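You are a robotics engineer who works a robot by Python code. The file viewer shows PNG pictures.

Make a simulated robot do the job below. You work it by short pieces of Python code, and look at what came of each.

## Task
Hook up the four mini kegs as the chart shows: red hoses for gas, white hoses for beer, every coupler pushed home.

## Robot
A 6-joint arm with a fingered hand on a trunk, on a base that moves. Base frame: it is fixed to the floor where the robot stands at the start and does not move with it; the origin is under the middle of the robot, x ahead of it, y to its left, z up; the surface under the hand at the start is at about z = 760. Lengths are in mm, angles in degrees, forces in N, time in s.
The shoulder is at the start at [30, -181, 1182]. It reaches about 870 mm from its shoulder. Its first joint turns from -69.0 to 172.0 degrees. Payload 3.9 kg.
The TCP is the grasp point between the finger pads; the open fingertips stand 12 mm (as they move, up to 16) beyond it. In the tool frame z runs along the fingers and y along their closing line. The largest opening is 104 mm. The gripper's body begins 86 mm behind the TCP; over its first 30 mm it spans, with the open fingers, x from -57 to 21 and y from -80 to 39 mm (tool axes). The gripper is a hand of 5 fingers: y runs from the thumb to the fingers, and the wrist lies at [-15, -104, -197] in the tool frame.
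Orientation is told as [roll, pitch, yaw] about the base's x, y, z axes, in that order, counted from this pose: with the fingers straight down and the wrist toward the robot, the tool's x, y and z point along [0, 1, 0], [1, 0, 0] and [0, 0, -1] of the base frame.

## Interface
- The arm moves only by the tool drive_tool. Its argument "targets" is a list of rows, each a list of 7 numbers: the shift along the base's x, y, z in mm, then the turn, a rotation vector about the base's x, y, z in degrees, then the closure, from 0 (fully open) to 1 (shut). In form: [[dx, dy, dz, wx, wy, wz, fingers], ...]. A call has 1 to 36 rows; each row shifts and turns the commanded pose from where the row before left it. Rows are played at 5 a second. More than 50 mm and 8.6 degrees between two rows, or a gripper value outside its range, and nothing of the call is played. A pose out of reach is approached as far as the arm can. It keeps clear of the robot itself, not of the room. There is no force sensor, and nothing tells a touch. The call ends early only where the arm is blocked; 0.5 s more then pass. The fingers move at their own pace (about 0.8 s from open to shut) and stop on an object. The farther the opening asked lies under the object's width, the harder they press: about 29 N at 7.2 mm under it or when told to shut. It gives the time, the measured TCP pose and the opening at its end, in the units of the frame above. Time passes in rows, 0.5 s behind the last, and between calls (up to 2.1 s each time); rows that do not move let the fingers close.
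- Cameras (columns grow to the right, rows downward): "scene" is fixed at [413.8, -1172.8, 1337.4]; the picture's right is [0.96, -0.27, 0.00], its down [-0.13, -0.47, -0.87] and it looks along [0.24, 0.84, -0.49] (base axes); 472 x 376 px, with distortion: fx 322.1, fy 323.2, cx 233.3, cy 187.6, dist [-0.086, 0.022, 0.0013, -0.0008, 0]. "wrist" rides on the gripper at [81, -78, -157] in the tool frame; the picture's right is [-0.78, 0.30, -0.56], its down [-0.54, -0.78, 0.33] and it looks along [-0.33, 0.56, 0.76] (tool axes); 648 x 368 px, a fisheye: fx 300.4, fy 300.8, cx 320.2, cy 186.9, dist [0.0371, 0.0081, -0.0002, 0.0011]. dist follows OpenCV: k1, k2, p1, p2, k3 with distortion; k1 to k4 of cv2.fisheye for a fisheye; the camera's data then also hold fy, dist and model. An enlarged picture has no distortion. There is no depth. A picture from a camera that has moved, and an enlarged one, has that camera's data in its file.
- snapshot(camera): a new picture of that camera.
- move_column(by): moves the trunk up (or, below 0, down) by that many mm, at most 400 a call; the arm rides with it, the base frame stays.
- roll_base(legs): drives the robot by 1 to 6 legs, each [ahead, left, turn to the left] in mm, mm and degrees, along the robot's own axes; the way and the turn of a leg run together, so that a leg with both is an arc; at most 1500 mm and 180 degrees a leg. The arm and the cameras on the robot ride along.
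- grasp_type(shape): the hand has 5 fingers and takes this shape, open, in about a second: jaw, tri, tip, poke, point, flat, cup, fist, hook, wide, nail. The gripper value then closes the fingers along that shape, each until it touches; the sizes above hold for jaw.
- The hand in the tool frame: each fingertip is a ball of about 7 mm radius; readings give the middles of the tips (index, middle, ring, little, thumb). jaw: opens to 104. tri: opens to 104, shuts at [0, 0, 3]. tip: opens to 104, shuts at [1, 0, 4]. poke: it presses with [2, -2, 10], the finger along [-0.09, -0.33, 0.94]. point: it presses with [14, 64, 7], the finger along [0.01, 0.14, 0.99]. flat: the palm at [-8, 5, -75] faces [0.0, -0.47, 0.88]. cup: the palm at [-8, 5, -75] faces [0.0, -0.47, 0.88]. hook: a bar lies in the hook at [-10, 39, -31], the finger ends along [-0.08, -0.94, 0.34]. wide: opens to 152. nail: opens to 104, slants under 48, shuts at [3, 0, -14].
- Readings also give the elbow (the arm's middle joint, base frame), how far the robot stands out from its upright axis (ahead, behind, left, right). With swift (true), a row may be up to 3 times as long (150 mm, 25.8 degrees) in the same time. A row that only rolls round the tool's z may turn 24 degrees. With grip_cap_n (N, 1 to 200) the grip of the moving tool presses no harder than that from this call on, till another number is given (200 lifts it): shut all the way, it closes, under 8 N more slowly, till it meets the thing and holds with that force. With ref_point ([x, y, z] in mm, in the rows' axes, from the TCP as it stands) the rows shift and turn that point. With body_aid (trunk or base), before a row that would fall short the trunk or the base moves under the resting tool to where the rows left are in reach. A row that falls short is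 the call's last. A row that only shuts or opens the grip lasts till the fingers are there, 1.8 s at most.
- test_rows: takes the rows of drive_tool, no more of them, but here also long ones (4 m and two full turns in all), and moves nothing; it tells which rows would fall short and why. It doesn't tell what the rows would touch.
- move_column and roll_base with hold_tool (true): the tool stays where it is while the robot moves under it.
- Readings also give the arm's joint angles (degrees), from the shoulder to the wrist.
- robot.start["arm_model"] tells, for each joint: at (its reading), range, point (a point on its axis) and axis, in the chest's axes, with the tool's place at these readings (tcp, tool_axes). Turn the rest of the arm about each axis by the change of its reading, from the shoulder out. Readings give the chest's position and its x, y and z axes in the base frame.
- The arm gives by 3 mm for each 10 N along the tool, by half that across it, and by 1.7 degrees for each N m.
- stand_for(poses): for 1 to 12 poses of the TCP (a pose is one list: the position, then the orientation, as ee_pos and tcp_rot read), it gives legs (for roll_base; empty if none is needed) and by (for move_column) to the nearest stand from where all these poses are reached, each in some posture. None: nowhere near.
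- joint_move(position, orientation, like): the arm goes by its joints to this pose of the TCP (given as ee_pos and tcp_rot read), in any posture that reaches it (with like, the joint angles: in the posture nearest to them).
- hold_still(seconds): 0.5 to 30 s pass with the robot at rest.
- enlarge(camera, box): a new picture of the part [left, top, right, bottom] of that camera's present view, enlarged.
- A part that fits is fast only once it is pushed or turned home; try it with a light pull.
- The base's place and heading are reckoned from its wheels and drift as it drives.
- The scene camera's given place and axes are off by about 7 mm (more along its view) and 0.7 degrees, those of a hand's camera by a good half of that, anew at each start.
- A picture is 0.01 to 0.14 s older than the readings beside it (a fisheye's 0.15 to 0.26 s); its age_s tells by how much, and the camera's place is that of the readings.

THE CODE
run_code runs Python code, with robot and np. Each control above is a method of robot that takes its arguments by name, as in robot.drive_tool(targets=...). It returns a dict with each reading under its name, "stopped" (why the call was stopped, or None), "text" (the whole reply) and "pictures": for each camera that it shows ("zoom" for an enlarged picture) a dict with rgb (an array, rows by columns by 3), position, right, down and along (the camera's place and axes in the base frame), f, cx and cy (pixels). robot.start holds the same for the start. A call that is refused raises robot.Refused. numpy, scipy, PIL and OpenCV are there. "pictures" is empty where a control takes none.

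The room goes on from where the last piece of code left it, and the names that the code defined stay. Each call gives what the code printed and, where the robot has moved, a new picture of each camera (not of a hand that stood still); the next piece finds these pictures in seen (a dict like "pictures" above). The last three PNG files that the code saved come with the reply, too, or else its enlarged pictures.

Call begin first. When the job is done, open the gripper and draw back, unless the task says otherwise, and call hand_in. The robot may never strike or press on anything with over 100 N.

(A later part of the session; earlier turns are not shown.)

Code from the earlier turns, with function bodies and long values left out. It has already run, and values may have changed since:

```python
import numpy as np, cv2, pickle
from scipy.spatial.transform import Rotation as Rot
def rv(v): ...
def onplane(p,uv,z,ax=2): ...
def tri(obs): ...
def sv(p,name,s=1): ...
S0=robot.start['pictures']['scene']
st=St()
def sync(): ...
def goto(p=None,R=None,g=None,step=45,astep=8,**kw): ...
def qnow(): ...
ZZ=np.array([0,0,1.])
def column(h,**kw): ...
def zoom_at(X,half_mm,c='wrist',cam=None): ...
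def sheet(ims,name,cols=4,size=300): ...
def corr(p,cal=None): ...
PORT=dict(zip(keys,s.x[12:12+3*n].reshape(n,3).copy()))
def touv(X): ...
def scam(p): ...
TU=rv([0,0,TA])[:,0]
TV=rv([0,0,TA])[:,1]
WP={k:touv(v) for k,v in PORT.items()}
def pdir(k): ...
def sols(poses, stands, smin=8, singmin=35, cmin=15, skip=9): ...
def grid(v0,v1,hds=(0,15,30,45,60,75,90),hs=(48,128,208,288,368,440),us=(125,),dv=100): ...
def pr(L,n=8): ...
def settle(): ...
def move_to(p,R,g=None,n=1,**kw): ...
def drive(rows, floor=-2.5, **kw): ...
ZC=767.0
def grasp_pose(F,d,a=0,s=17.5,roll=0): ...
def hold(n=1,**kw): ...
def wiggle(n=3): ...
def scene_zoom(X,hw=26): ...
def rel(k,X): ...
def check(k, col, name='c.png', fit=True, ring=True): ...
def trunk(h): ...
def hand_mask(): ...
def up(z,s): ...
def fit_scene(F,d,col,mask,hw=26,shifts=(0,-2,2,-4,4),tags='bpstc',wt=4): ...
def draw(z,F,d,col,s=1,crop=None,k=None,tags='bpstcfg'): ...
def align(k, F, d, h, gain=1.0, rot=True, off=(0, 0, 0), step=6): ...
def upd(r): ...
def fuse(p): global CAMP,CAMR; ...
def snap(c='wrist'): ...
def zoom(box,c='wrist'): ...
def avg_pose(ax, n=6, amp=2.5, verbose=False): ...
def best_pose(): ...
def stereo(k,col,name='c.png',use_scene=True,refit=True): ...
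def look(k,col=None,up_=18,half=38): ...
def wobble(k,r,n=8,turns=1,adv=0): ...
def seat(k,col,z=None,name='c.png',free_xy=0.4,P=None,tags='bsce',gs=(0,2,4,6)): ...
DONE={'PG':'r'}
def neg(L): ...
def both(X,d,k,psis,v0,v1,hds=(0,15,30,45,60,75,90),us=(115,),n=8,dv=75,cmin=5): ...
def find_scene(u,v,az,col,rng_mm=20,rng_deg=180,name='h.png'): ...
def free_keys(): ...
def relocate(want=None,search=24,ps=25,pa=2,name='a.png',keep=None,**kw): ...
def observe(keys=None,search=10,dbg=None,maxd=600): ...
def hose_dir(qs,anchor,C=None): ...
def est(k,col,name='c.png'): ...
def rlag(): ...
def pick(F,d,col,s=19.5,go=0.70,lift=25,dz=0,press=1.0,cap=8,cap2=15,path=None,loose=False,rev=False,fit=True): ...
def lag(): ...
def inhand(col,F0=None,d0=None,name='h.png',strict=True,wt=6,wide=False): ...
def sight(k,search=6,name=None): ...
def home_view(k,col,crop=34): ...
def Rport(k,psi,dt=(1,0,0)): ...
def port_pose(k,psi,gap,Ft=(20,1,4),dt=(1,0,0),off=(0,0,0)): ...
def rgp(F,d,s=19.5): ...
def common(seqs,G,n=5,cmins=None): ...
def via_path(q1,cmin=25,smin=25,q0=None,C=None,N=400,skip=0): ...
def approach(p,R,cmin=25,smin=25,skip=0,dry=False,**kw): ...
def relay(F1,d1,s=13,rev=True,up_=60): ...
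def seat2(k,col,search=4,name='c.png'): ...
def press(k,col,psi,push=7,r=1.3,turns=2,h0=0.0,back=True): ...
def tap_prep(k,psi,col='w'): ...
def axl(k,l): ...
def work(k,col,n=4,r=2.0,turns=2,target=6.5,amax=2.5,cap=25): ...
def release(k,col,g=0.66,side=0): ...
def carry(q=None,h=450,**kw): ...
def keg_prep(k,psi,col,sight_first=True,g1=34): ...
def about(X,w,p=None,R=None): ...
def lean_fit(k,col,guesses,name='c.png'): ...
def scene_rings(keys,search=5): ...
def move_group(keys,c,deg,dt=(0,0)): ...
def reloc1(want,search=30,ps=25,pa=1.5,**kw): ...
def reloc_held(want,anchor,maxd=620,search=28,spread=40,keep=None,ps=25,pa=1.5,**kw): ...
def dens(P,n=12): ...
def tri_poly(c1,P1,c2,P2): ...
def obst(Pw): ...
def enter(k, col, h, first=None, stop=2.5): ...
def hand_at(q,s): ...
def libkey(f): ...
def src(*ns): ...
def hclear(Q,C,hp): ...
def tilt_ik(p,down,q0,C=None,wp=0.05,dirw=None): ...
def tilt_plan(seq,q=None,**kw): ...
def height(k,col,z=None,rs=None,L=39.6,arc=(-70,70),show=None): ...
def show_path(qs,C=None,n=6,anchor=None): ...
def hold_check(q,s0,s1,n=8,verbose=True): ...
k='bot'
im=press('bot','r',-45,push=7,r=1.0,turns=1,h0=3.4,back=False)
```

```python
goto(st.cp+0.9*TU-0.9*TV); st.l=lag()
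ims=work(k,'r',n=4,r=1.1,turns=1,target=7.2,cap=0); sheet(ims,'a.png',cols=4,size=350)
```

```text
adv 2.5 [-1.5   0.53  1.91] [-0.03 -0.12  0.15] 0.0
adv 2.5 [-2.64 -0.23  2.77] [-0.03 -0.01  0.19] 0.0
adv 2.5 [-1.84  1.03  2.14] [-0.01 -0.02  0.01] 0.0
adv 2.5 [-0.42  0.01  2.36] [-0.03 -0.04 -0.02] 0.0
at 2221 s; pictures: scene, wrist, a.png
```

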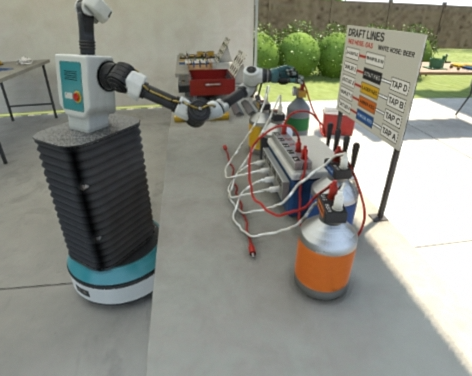

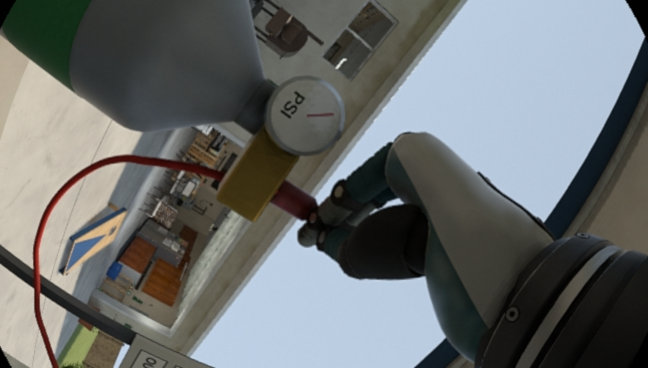

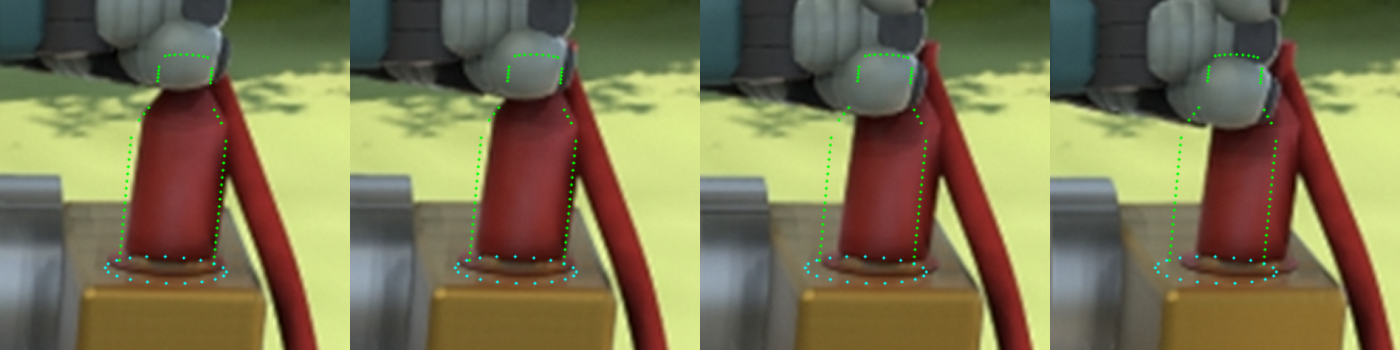

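```python
goto(st.cp+8*ZZ-1*TU,step=1.5); goto(st.cp+22*ZZ-3*TU,step=3); goto(st.cp+10*ZZ-35*st.R[:,2],step=10); settle(); hold(4)
X=seat2('bot','r'); sv(zoom([265,60,335,150],'scene')['rgb'],'a.png')
```

```text
ring [1.82 2.81 0.  ] 47 0.099
bot face [ 0.11 -0.04  3.58] lean [0.77 3.02 0.  ] (42, 32, 0.077)
at 2228 s; pictures: scene, wrist, c.png, a.png
```

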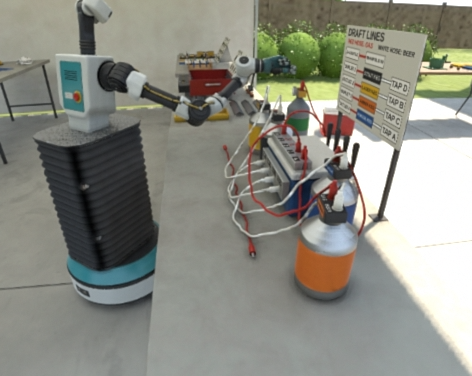

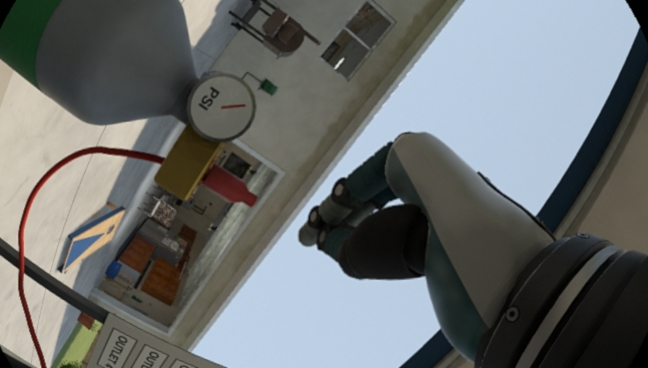

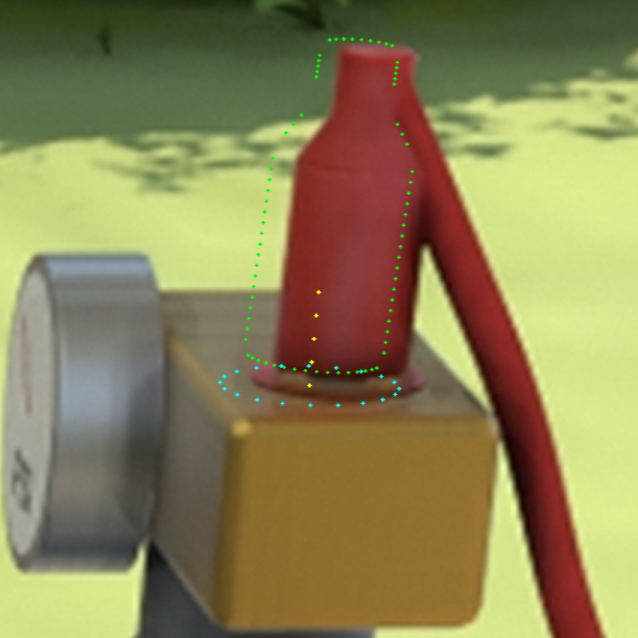

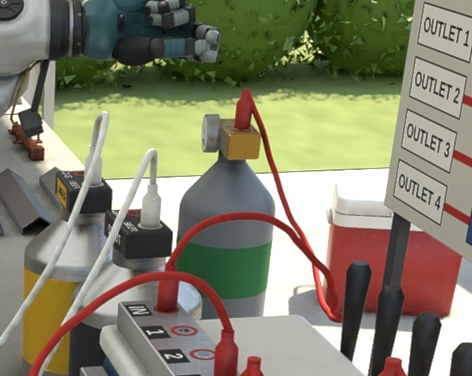

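```python
move_group(['bot'],(0,0),0,(5.6,0.8))
X=seat2('bot','r'); F,d=lean_fit('bot','r',[(0,0,2),(2,0,2),(0,0,1)],name='a.png')
```

```text
ring [0.76 3.88 0.  ] 50 0.071
bot face [ 0.04 -0.01  1.2 ] lean [0.24 1.59 0.  ] (61, 45, 0.099)
face [0.71 2.18 2.95] top leans (deg u,v) [ 0.   -2.12] (99, 56, 0.127) in tool [80.25 15.59 42.63] [ 1.    0.03 -0.03]
at 2228 s; pictures: c.png, a.png
```

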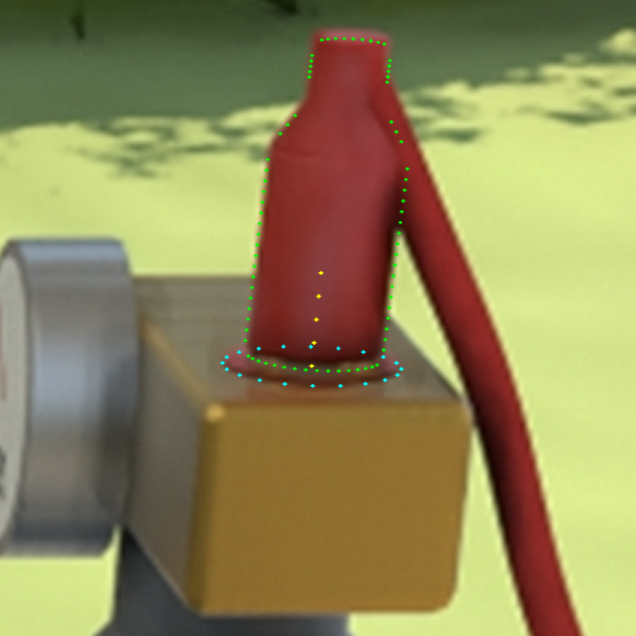

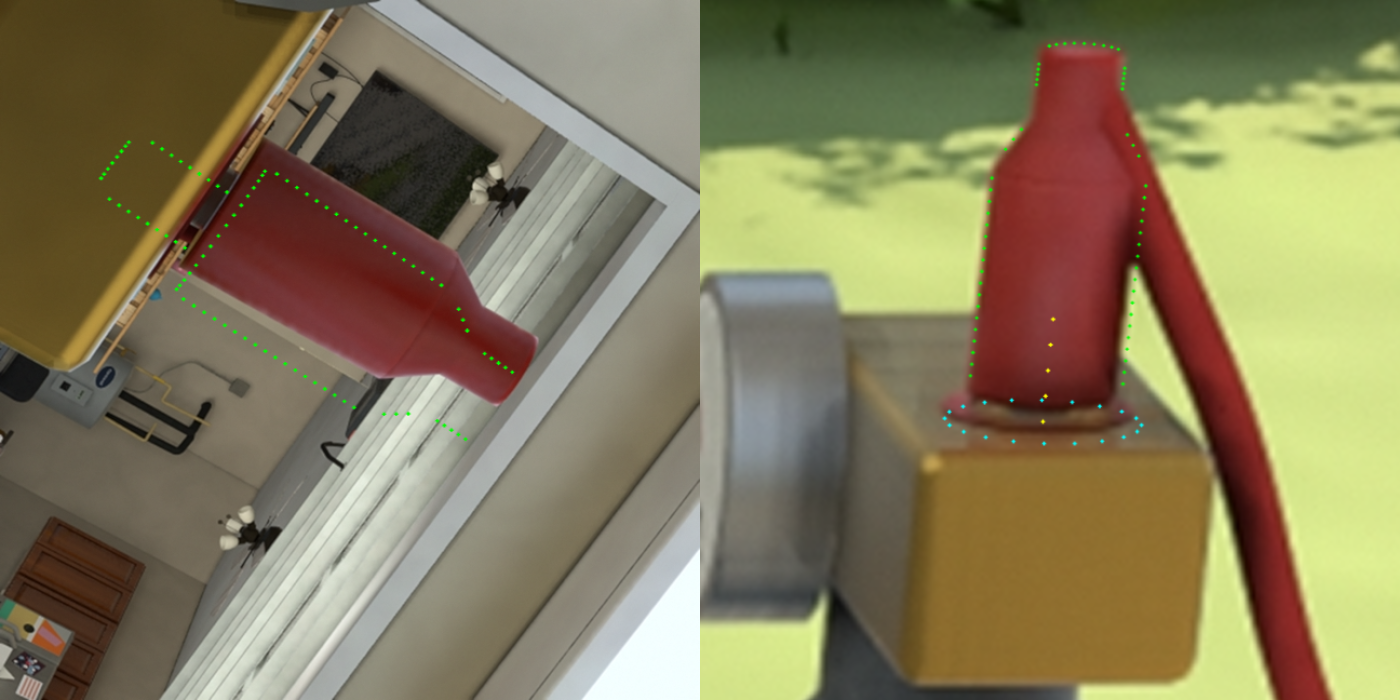

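```python
move_group(['bot'],(0,0),0,(1.0,5.2))
X=seat2('bot','r'); F,d=lean_fit('bot','r',[(0,0,2),(2,0,2),(0,0,1)],name='a.png')
```

```text
ring [-0.24 -1.34  0.  ] 50 0.065
bot face [ 0.04 -0.01  1.3 ] lean [0.25 1.55 0.  ] (61, 45, 0.099)
face [ 0.69 -0.26  1.92] top leans (deg u,v) [1.41 1.28] (122, 84, 0.066) in tool [81.27 18.23 41.38] [ 1.   -0.03 -0.  ]
at 2228 s; pictures: c.png, a.png
```

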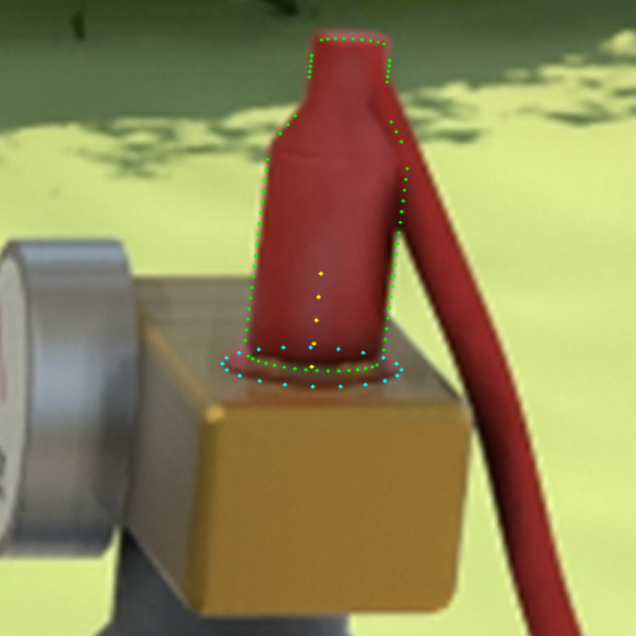

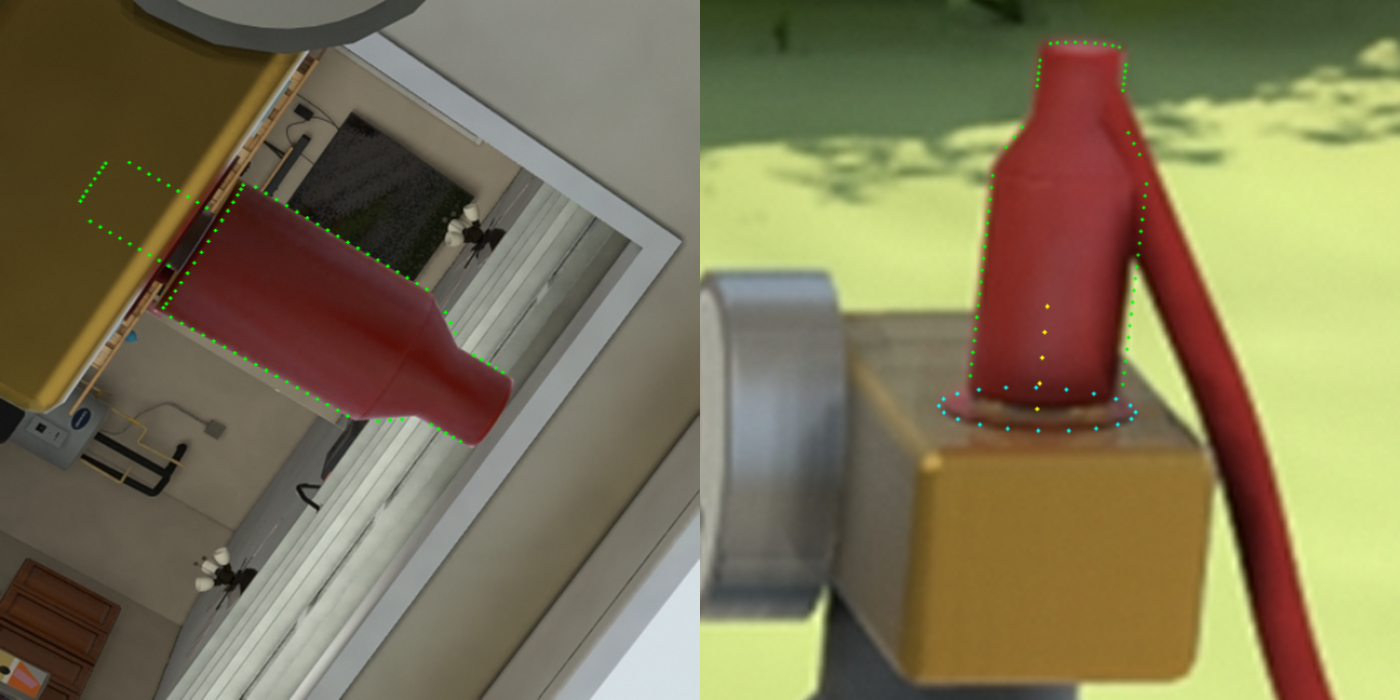

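```python
move_group(['bot'],(0,0),0,(0.6,-0.3))
goto(g=0.70,grip_cap_n=8); hold(3)
p,R=port_pose(k,-48,2.0,(21,1.2,4.2),(1,0,0))
move_to(p-35*R[:,2]+12*ZZ,R,step=12); move_to(p-30*R[:,2],R,step=6); goto(p+2*ZZ,R,step=5); avg_pose(ZZ,6,amp=1.8); goto(p-st.off,rv(-st.woff)@R); settle()
F,d=lean_fit('bot','r',[(1,1,2)],name='a.png'); P_,R_=best_pose(); print('true in tool',R_.T@(F-P_))
```

```text
face [0.61 0.18 2.29] top leans (deg u,v) [0.34 1.58] (110, 75, 0.067) in tool [20.82  2.74  5.12] [ 1.   -0.02  0.02]
true in tool [20.71  1.77  4.48]
at 2239 s; pictures: scene, wrist, a.png
```

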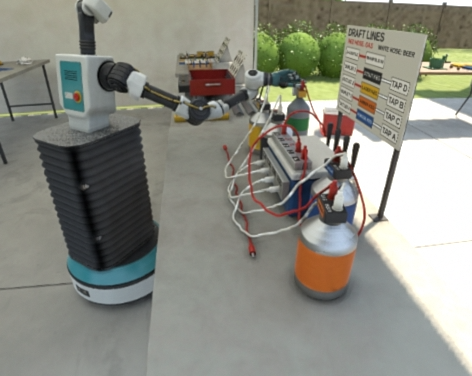

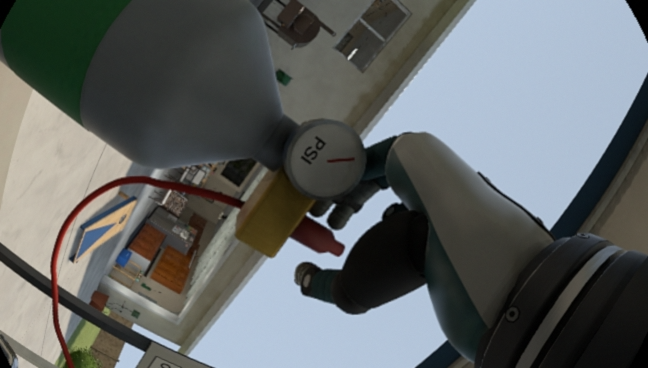

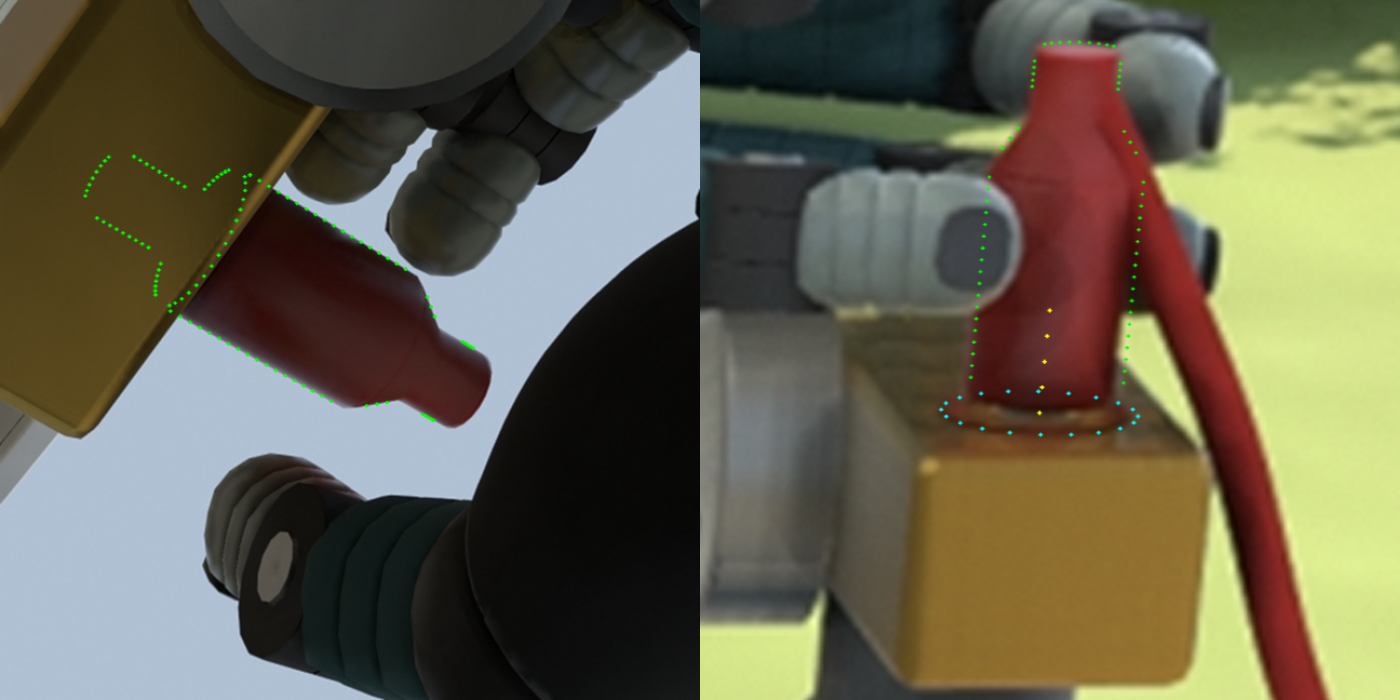

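```python
goto(st.cp+1.0*st.R[:,2]); goto(g=0.78,grip_cap_n=8); st.g=1.0; hold(); hold(5); hold(3,grip_cap_n=25); hold(2); st.l=lag(); print(st.l, st.r['finger_gap'], st.r['fingertips'])
ims=[home_view(k,'r')]; FF=0.12*TU-0.13*TV
for i in range(4):
    a=float(np.clip(7.0-axl(k,st.l),0,2.2)); goto(st.cp+a*FF); wobble(k,1.2,turns=1,adv=a); st.l=lag(); print(round(a,1),st.l,rlag(),st.r['finger_gap']); ims.append(home_view(k,'r'))
sheet(ims,'a.png',cols=3,size=450)
```

```text
[-0.07 -0.2   0.15] 11.7 [[7.7, 12.5, 3.7], [-11.0, 12.3, 4.3], [-25.1, -4.5, -64.8], [-37.3, -6.3, -70.9], [0.5, -12.6, 2.3]]
2.2 [0.07 0.02 2.17] [0.39 0.17 0.1 ] 11.4
2.2 [-0.43  0.79  4.28] [0.46 0.08 0.06] 11.3
2.2 [-1.15  1.25  6.3 ] [0.58 0.01 0.12] 11.3
0.7 [-0.13  0.69  5.88] [ 0.63 -0.06  0.2 ] 11.0
at 2255 s; pictures: scene, wrist, a.png
```

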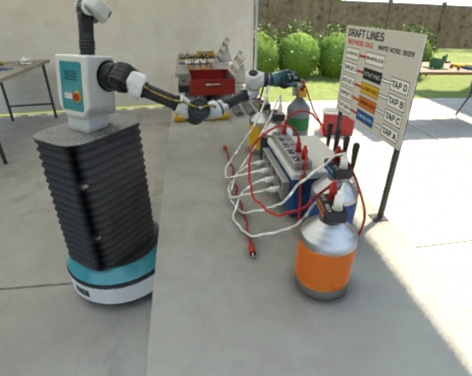

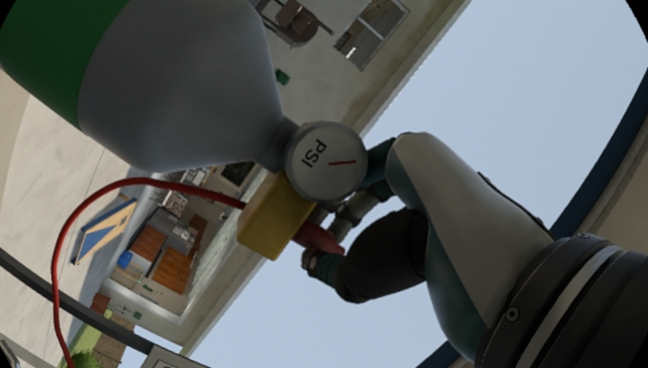

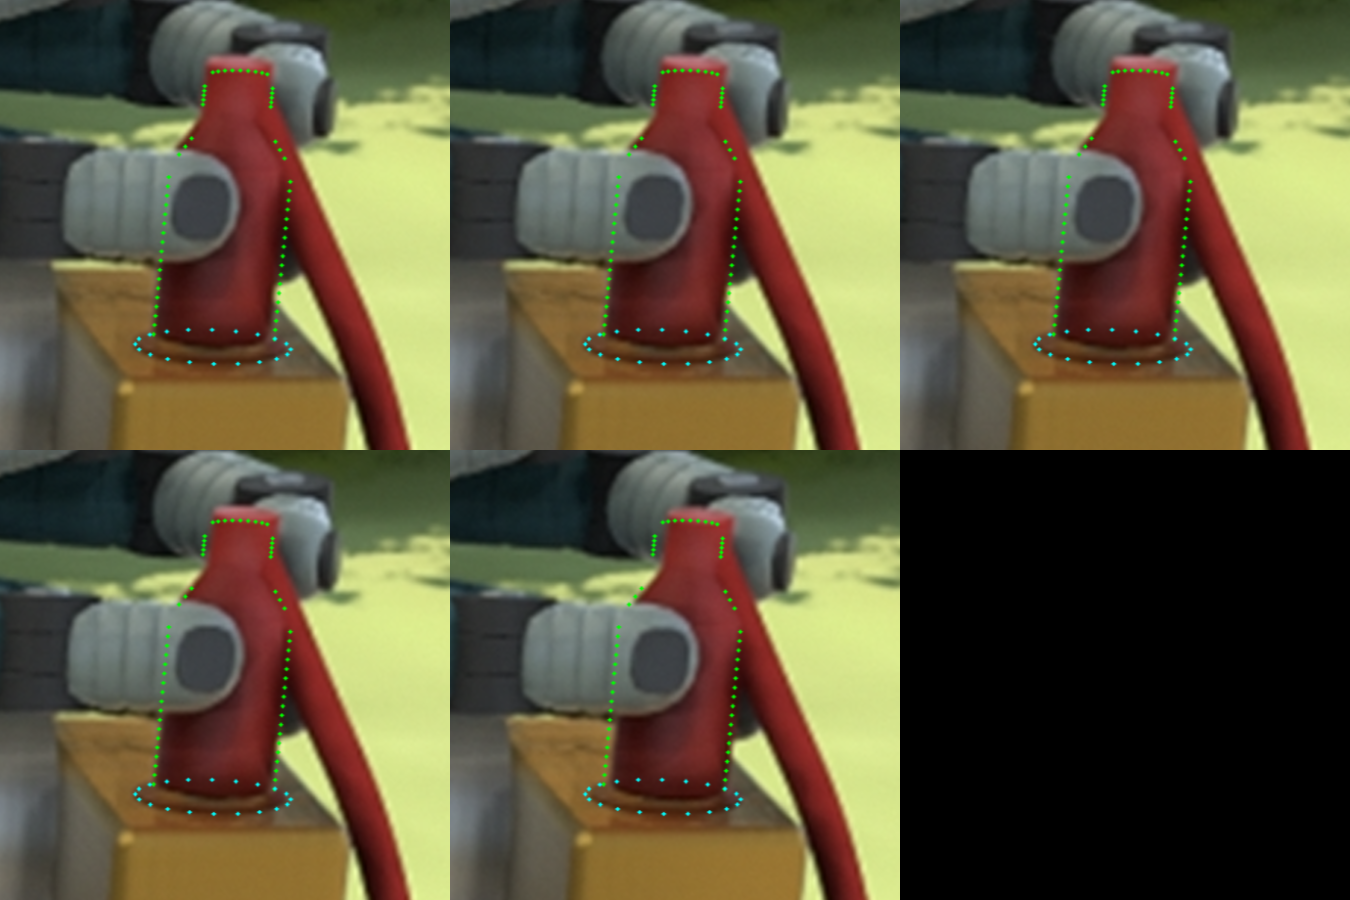

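```python
def rock(k,amp,turns=1,n=8,adv=0,bias=(0,0)):
    # cone the hand about the pin's seat; bias (deg) leans the top toward +U,+V and stays
    piv=PORT[k]+4*pdir(k)+(st.cp+st.off-st.p); piv=PORT[k]+4*pdir(k)-st.off+axl(k,st.l)*pdir(k)
    t=np.linspace(0,2*np.pi*turns,n*turns+1); A=np.vstack([[0,0],amp*np.c_[np.cos(t),np.sin(t)],[0,0]])+np.minimum(1,np.arange(len(t)+2)/2)[:,None]*np.array(bias)
    ad=np.linspace(0,adv,len(A)); Ps=[];Rs=[]
    for (a,b),x in zip(A,ad):
        p,R=about(piv,a*TV-b*TU); Ps.append(p+x*pdir(k)); Rs.append(R)
    rows=[list(map(float,np.r_[p1-p0,Rot.from_matrix(R1@R0.T).as_rotvec(degrees=True),st.g])) for p0,p1,R0,R1 in zip(Ps[:-1],Ps[1:],Rs[:-1],Rs[1:])]
    return drive(rows)
print(rv(2*TV)@ZZ@TU, rv(-2*TU)@ZZ@TV)
ims=[]
for i in range(4):
    a=float(np.clip(6.8-axl(k,st.l),0,1.5)); rock(k,1.8,adv=a,bias=(-1.2,-0.4) if i<2 else (0,0)); st.l=lag(); print(round(a,1),st.l,rlag(),st.r['finger_gap']); ims.append(home_view(k,'r'))
sheet(ims,'a.png',cols=2,size=500)
```

```text
0.03489949670250098 0.03489949670250098
0.9 [-0.32  0.87  6.37] [ 0.63 -0.29  0.08] 10.9
0.4 [-0.21  0.89  6.58] [ 0.81 -0.16  0.4 ] 10.9
0.2 [0.01 0.82 6.04] [ 0.61 -0.23  0.09] 10.8
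0.8 [-0.44  0.43  6.62] [0.49 0.07 0.01] 10.9
at 2267 s; pictures: scene, wrist, a.png
```

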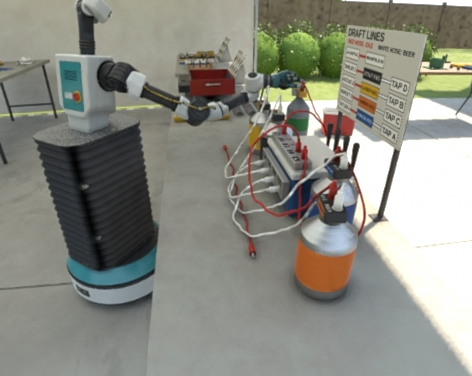

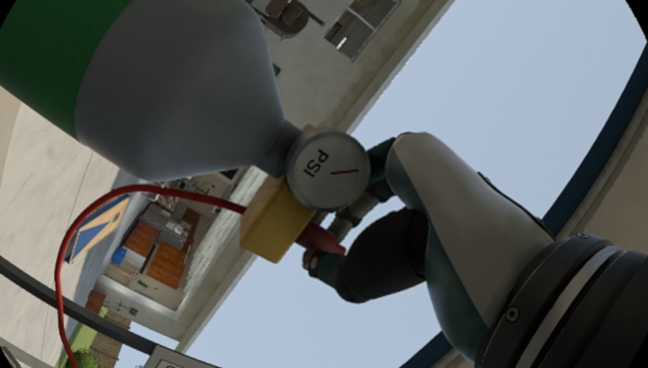

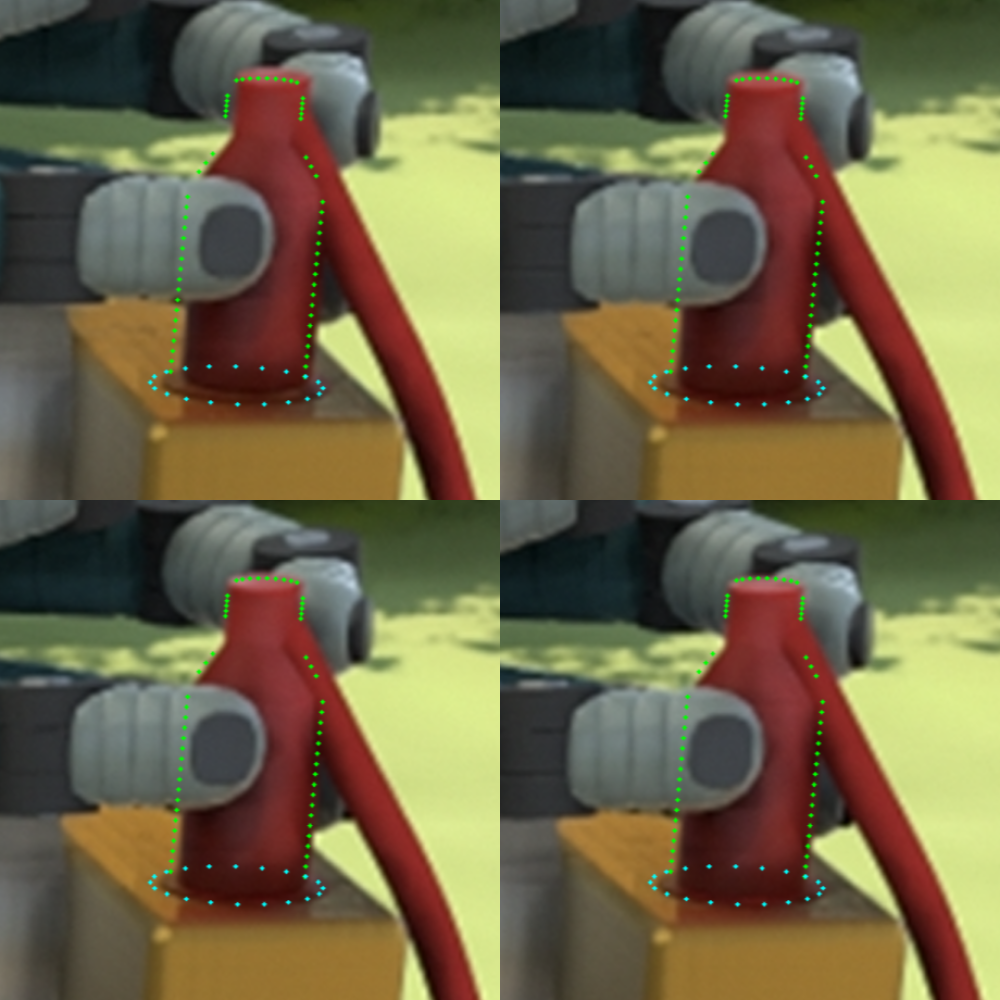

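```python
ims=[]; goto(st.cp-0.6*TU)
for i in range(4):
    a=float(np.clip(7.0-axl(k,st.l),0,1.5)); rock(k,1.8,adv=a,bias=(0.5,0) if i<1 else (0,0)); st.l=lag(); print(round(a,1),st.l,rlag(),st.r['finger_gap']); ims.append(home_view(k,'r'))
sheet(ims,'a.png',cols=2,size=500)
```

```text
0.4 [-0.49 -0.18  6.55] [ 0.3  -0.1   0.13] 10.9
0.5 [ 0.19 -0.13  6.67] [ 0.35 -0.08  0.13] 10.8
0.3 [-0.11 -0.1   6.68] [ 0.18 -0.    0.09] 10.8
0.3 [-0.19  0.91  6.67] [ 0.29 -0.04 -0.01] 10.8
at 2278 s; pictures: scene, wrist, a.png
```

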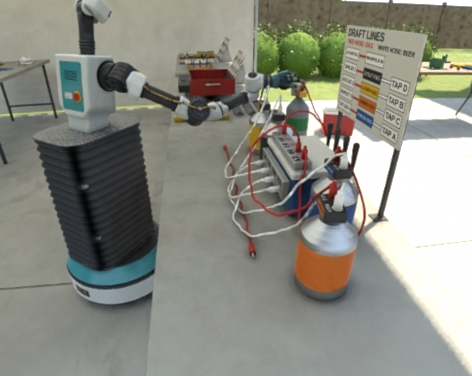

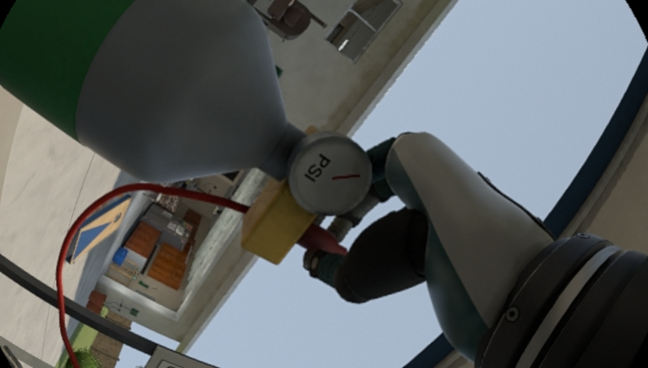

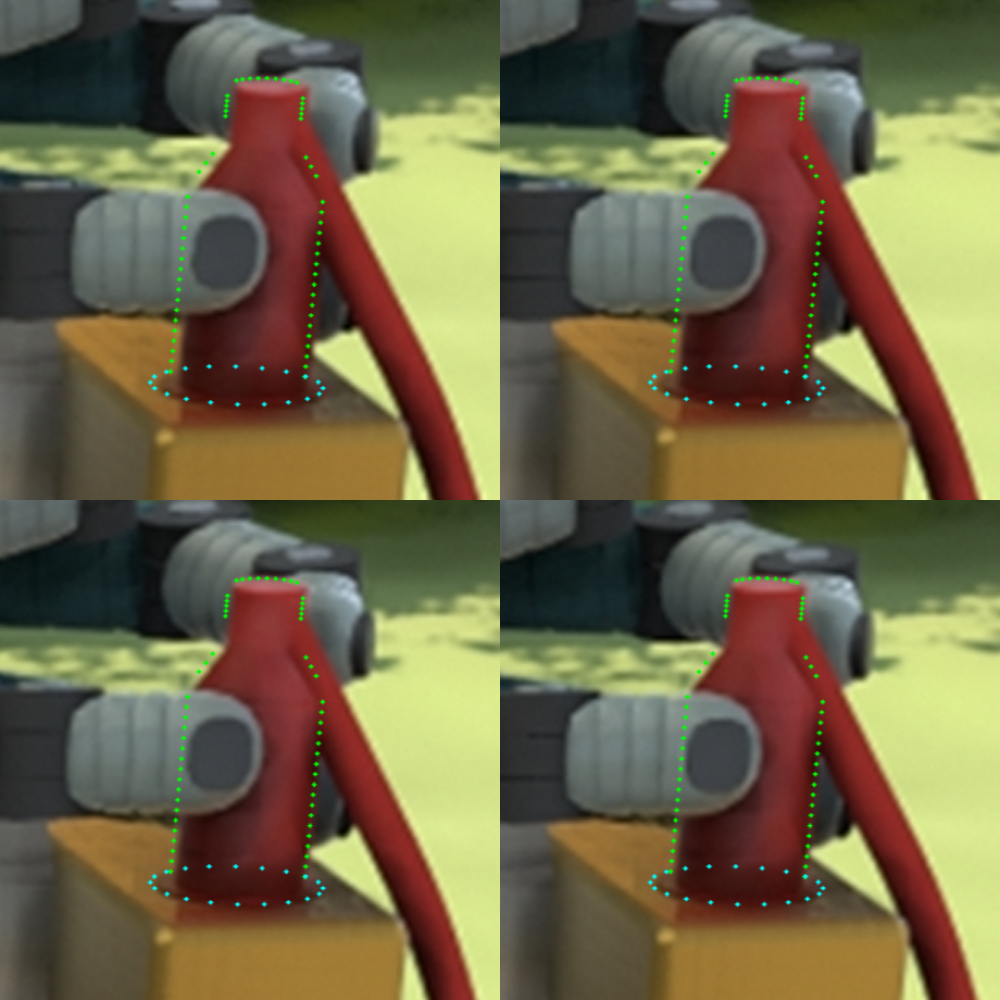

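```python
l=lag(); goto(st.cp+max(0,axl(k,l))*ZZ,step=2); goto(st.cp+1.0*ZZ,g=0.72); settle()
goto(st.cp+14*ZZ-6*st.R[:,2],step=5); goto(st.cp+22*ZZ-35*st.R[:,2],step=8); settle(); hold(4)
X=seat2('bot','r'); F,d=lean_fit('bot','r',[(0,0,0),(0,0,1)],name='a.png'); sv(zoom([265,60,335,150],'scene')['rgb'],'b.png')
```

```text
ring [ 0.22 -1.22  0.  ] 50 0.073
bot face [ 0.03 -0.01  0.38] lean [0.23 0.19 0.  ] (61, 44, 0.126)
face [ 0.59 -1.27  0.53] top leans (deg u,v) [-0.6 -0.1] (121, 73, 0.085) in tool [55.47  1.18 45.18] [ 1.   -0.02 -0.  ]
at 2288 s; pictures: scene, wrist, c.png, a.png, b.png
```

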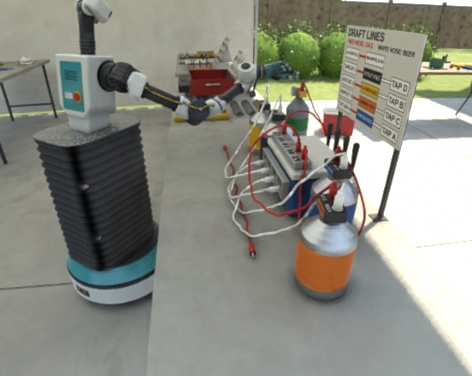

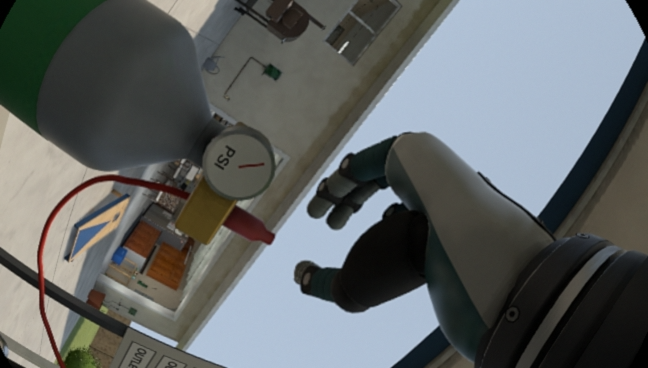

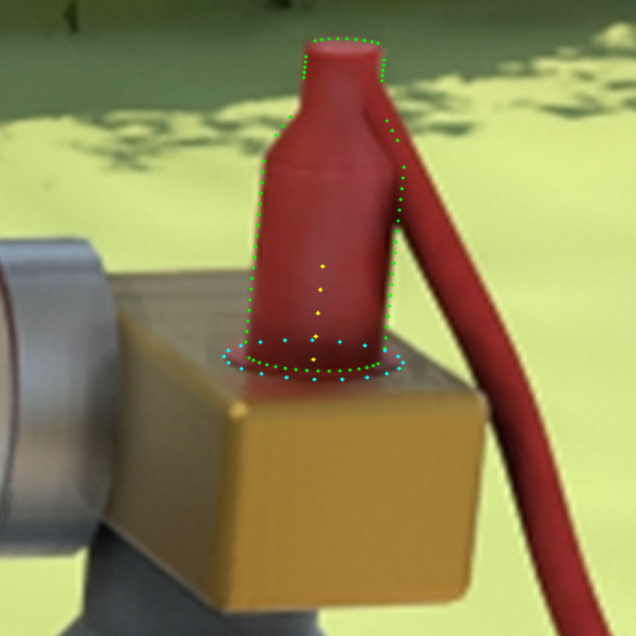

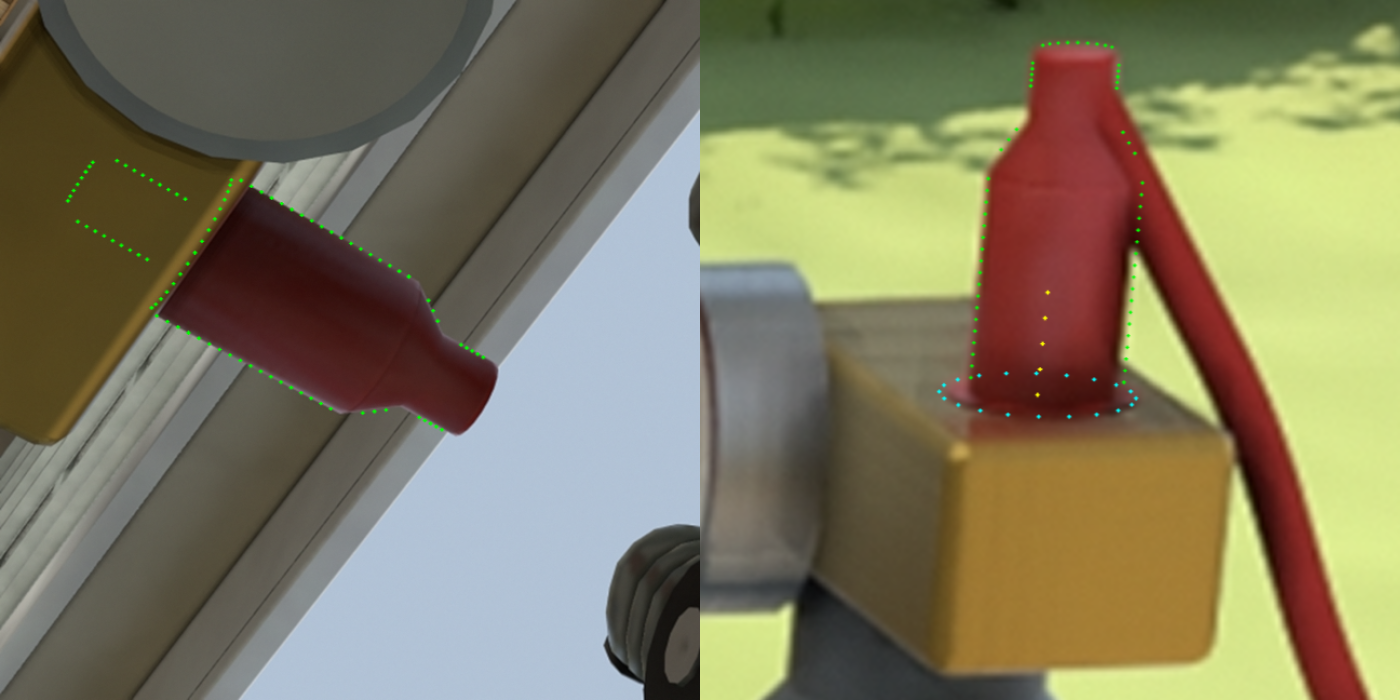

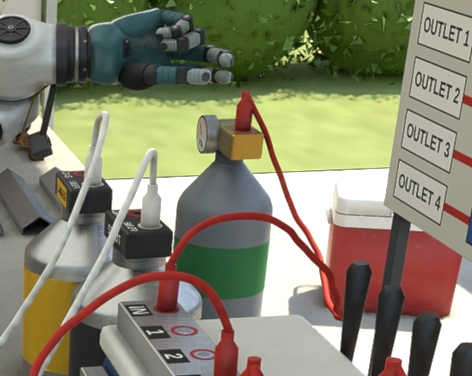

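```python
move_group(['bot'],(0,0),0,(0.5,-1.2))
cw=corr(snap())['position']; goto(st.cp+(PORT['bot'][2]+1.5-cw[2])*ZZ,step=8); settle()
cA=corr(snap()); print(rel('bot',cA['position'])); z=corr(zoom_at(PORT['bot']+6*ZZ,22,cam=cA)); sv(z['rgb'],'c.png')
zA=corr(zoom_at(PORT['bot']+30*TV-15*TU,60,cam=cA)); zS=scene_zoom(PORT['bot']+20*TV-20*TU,16)
sv(zA['rgb'],'a.png'); sv(zS['rgb'],'b.png')
```

```text
[-195.     96.87    0.79]
at 2290 s; pictures: scene, wrist, c.png, a.png, b.png
```

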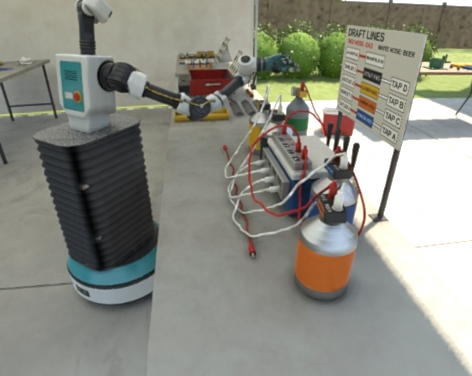

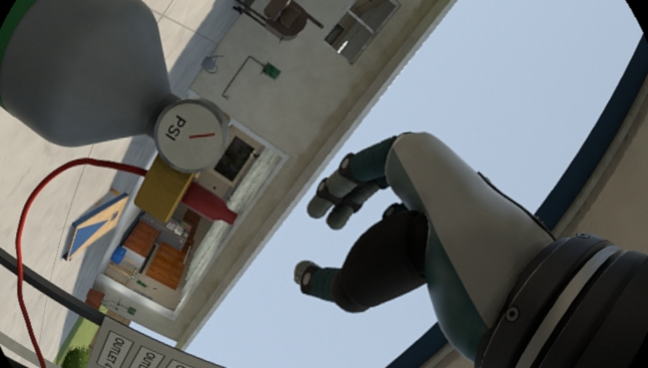

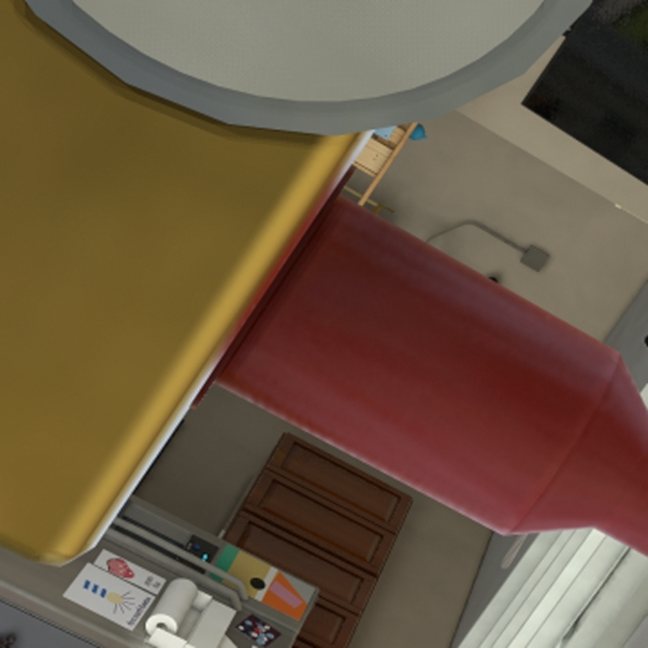

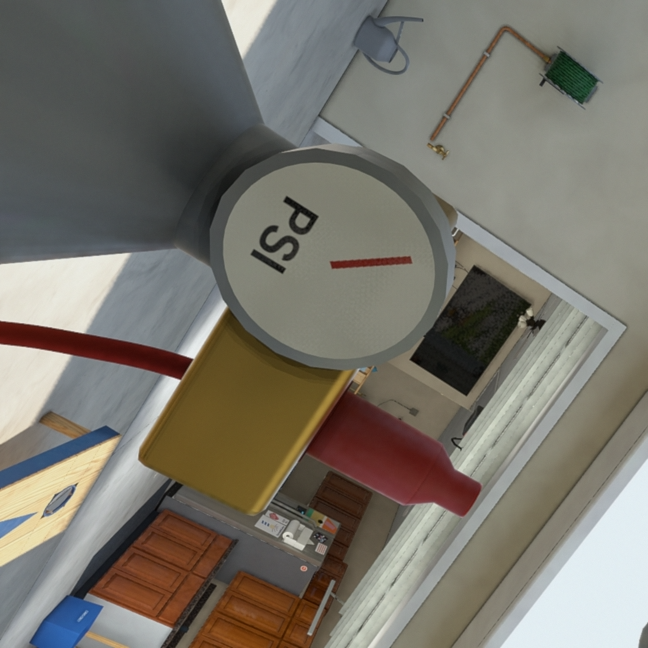

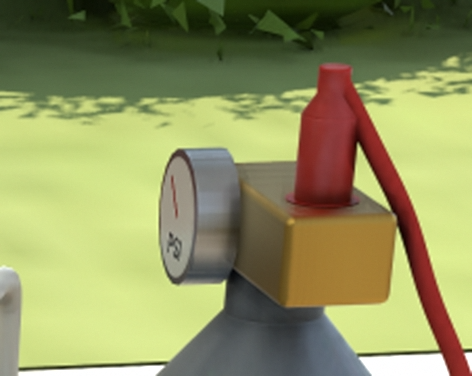

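```python
DONE['bot']='r'
X,e=tri([(zA,np.array([328,265.])),(zS,np.array([176,217.]))]); r1=rel('bot',X); print(r1,e)
a0=np.degrees(np.arctan2(48.95,-23.07)); a1=np.degrees(np.arctan2(r1[1],r1[0])); print('turn',a1-a0, WP['bot'])
```

```text
[-32.23  44.28 -14.42] [0.11, 0.11]
turn 10.81560455684621 [1060.42  285.15 1018.5 ]
at 2290 s; pictures: none, as the robot has not moved
```

```python
sync(); goto(st.cp+60*ZZ-40*st.R[:,2],step=15); column(440); print(qnow().round(), touv(st.p).round())
X=onplane(scam(S0),[225,148],ZC); print(touv(X))
F,d=find_scene(*touv(X)[:2],90,'r',rng_mm=30,rng_deg=30); F2,d2=F.copy(),d.copy()
g,Rg=grasp_pose(F,d,0,20)
G=grid(100,600,hds=(15,30,45,58),hs=(370,440),us=(115,60),dv=50)
L=neg(sols([(g+[0,0,80],Rg),(g,Rg)],G)); pr(L,12)
sv(zoom([190,125,300,270],'scene')['rgb'],'a.png')
```

```text
[ 60.  33.  58. -46. -51. -38.] [1002.  347. 1389.]
[703.86 265.85 767.  ]
scene F [703.4  284.89 766.92] az 94 (88, 40, 0.173)
39 (60, 400, 45, 440) [-17.  49.  92.  16. -50.  59.] [ -9.  36.  75.  10. -41.  49.] 38
39 (60, 500, 30, 370) [ -2.  49.  95.  29. -58.  35.] [  2.  39.  81.  23. -50.  27.] 38
39 (60, 200, 58, 370) [ -7.  45. 103.  10. -75.  67.] [ -4.  34.  89.   2. -64.  63.] 38
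38 (115, 600, 15, 370) [  8.  41.  92.  33. -62.  14.] [  9.  33.  79.  29. -52.   6.] 38
38 (60, 250, 58, 440) [-15.  44.  95.   8. -61.  70.] [ -8.  33.  77.  -1. -50.  65.] 38
38 (115, 500, 30, 440) [-12.  43.  95.  20. -50.  39.] [ -6.  33.  78.  16. -41.  30.] 38
37 (60, 450, 30, 370) [  5.  39.  95.  21. -65.  32.] [  6.  32.  82.  15. -54.  27.] 38
36 (115, 450, 30, 370) [ -8.  44. 108.  19. -65.  43.] [ -6.  33.  95.  13. -55.  35.] 38
35 (60, 300, 45, 370) [ -1.  39. 102.  11. -72.  51.] [  0.  30.  88.   4. -60.  48.] 38
35 (60, 350, 45, 440) [ -8.  39.  92.  11. -57.  52.] [ -3.  30.  74.   4. -45.  47.] 38
35 (115, 550, 30, 440) [-18.  52.  92.  26. -42.  42.] [ -9.  38.  76.  23. -36.  28.] 38
35 (115, 250, 58, 440) [-22.  41. 104.   2. -65.  75.] [-16.  30.  88.  -6. -54.  70.] 38
at 2295 s; pictures: scene, wrist, h.png, a.png
```

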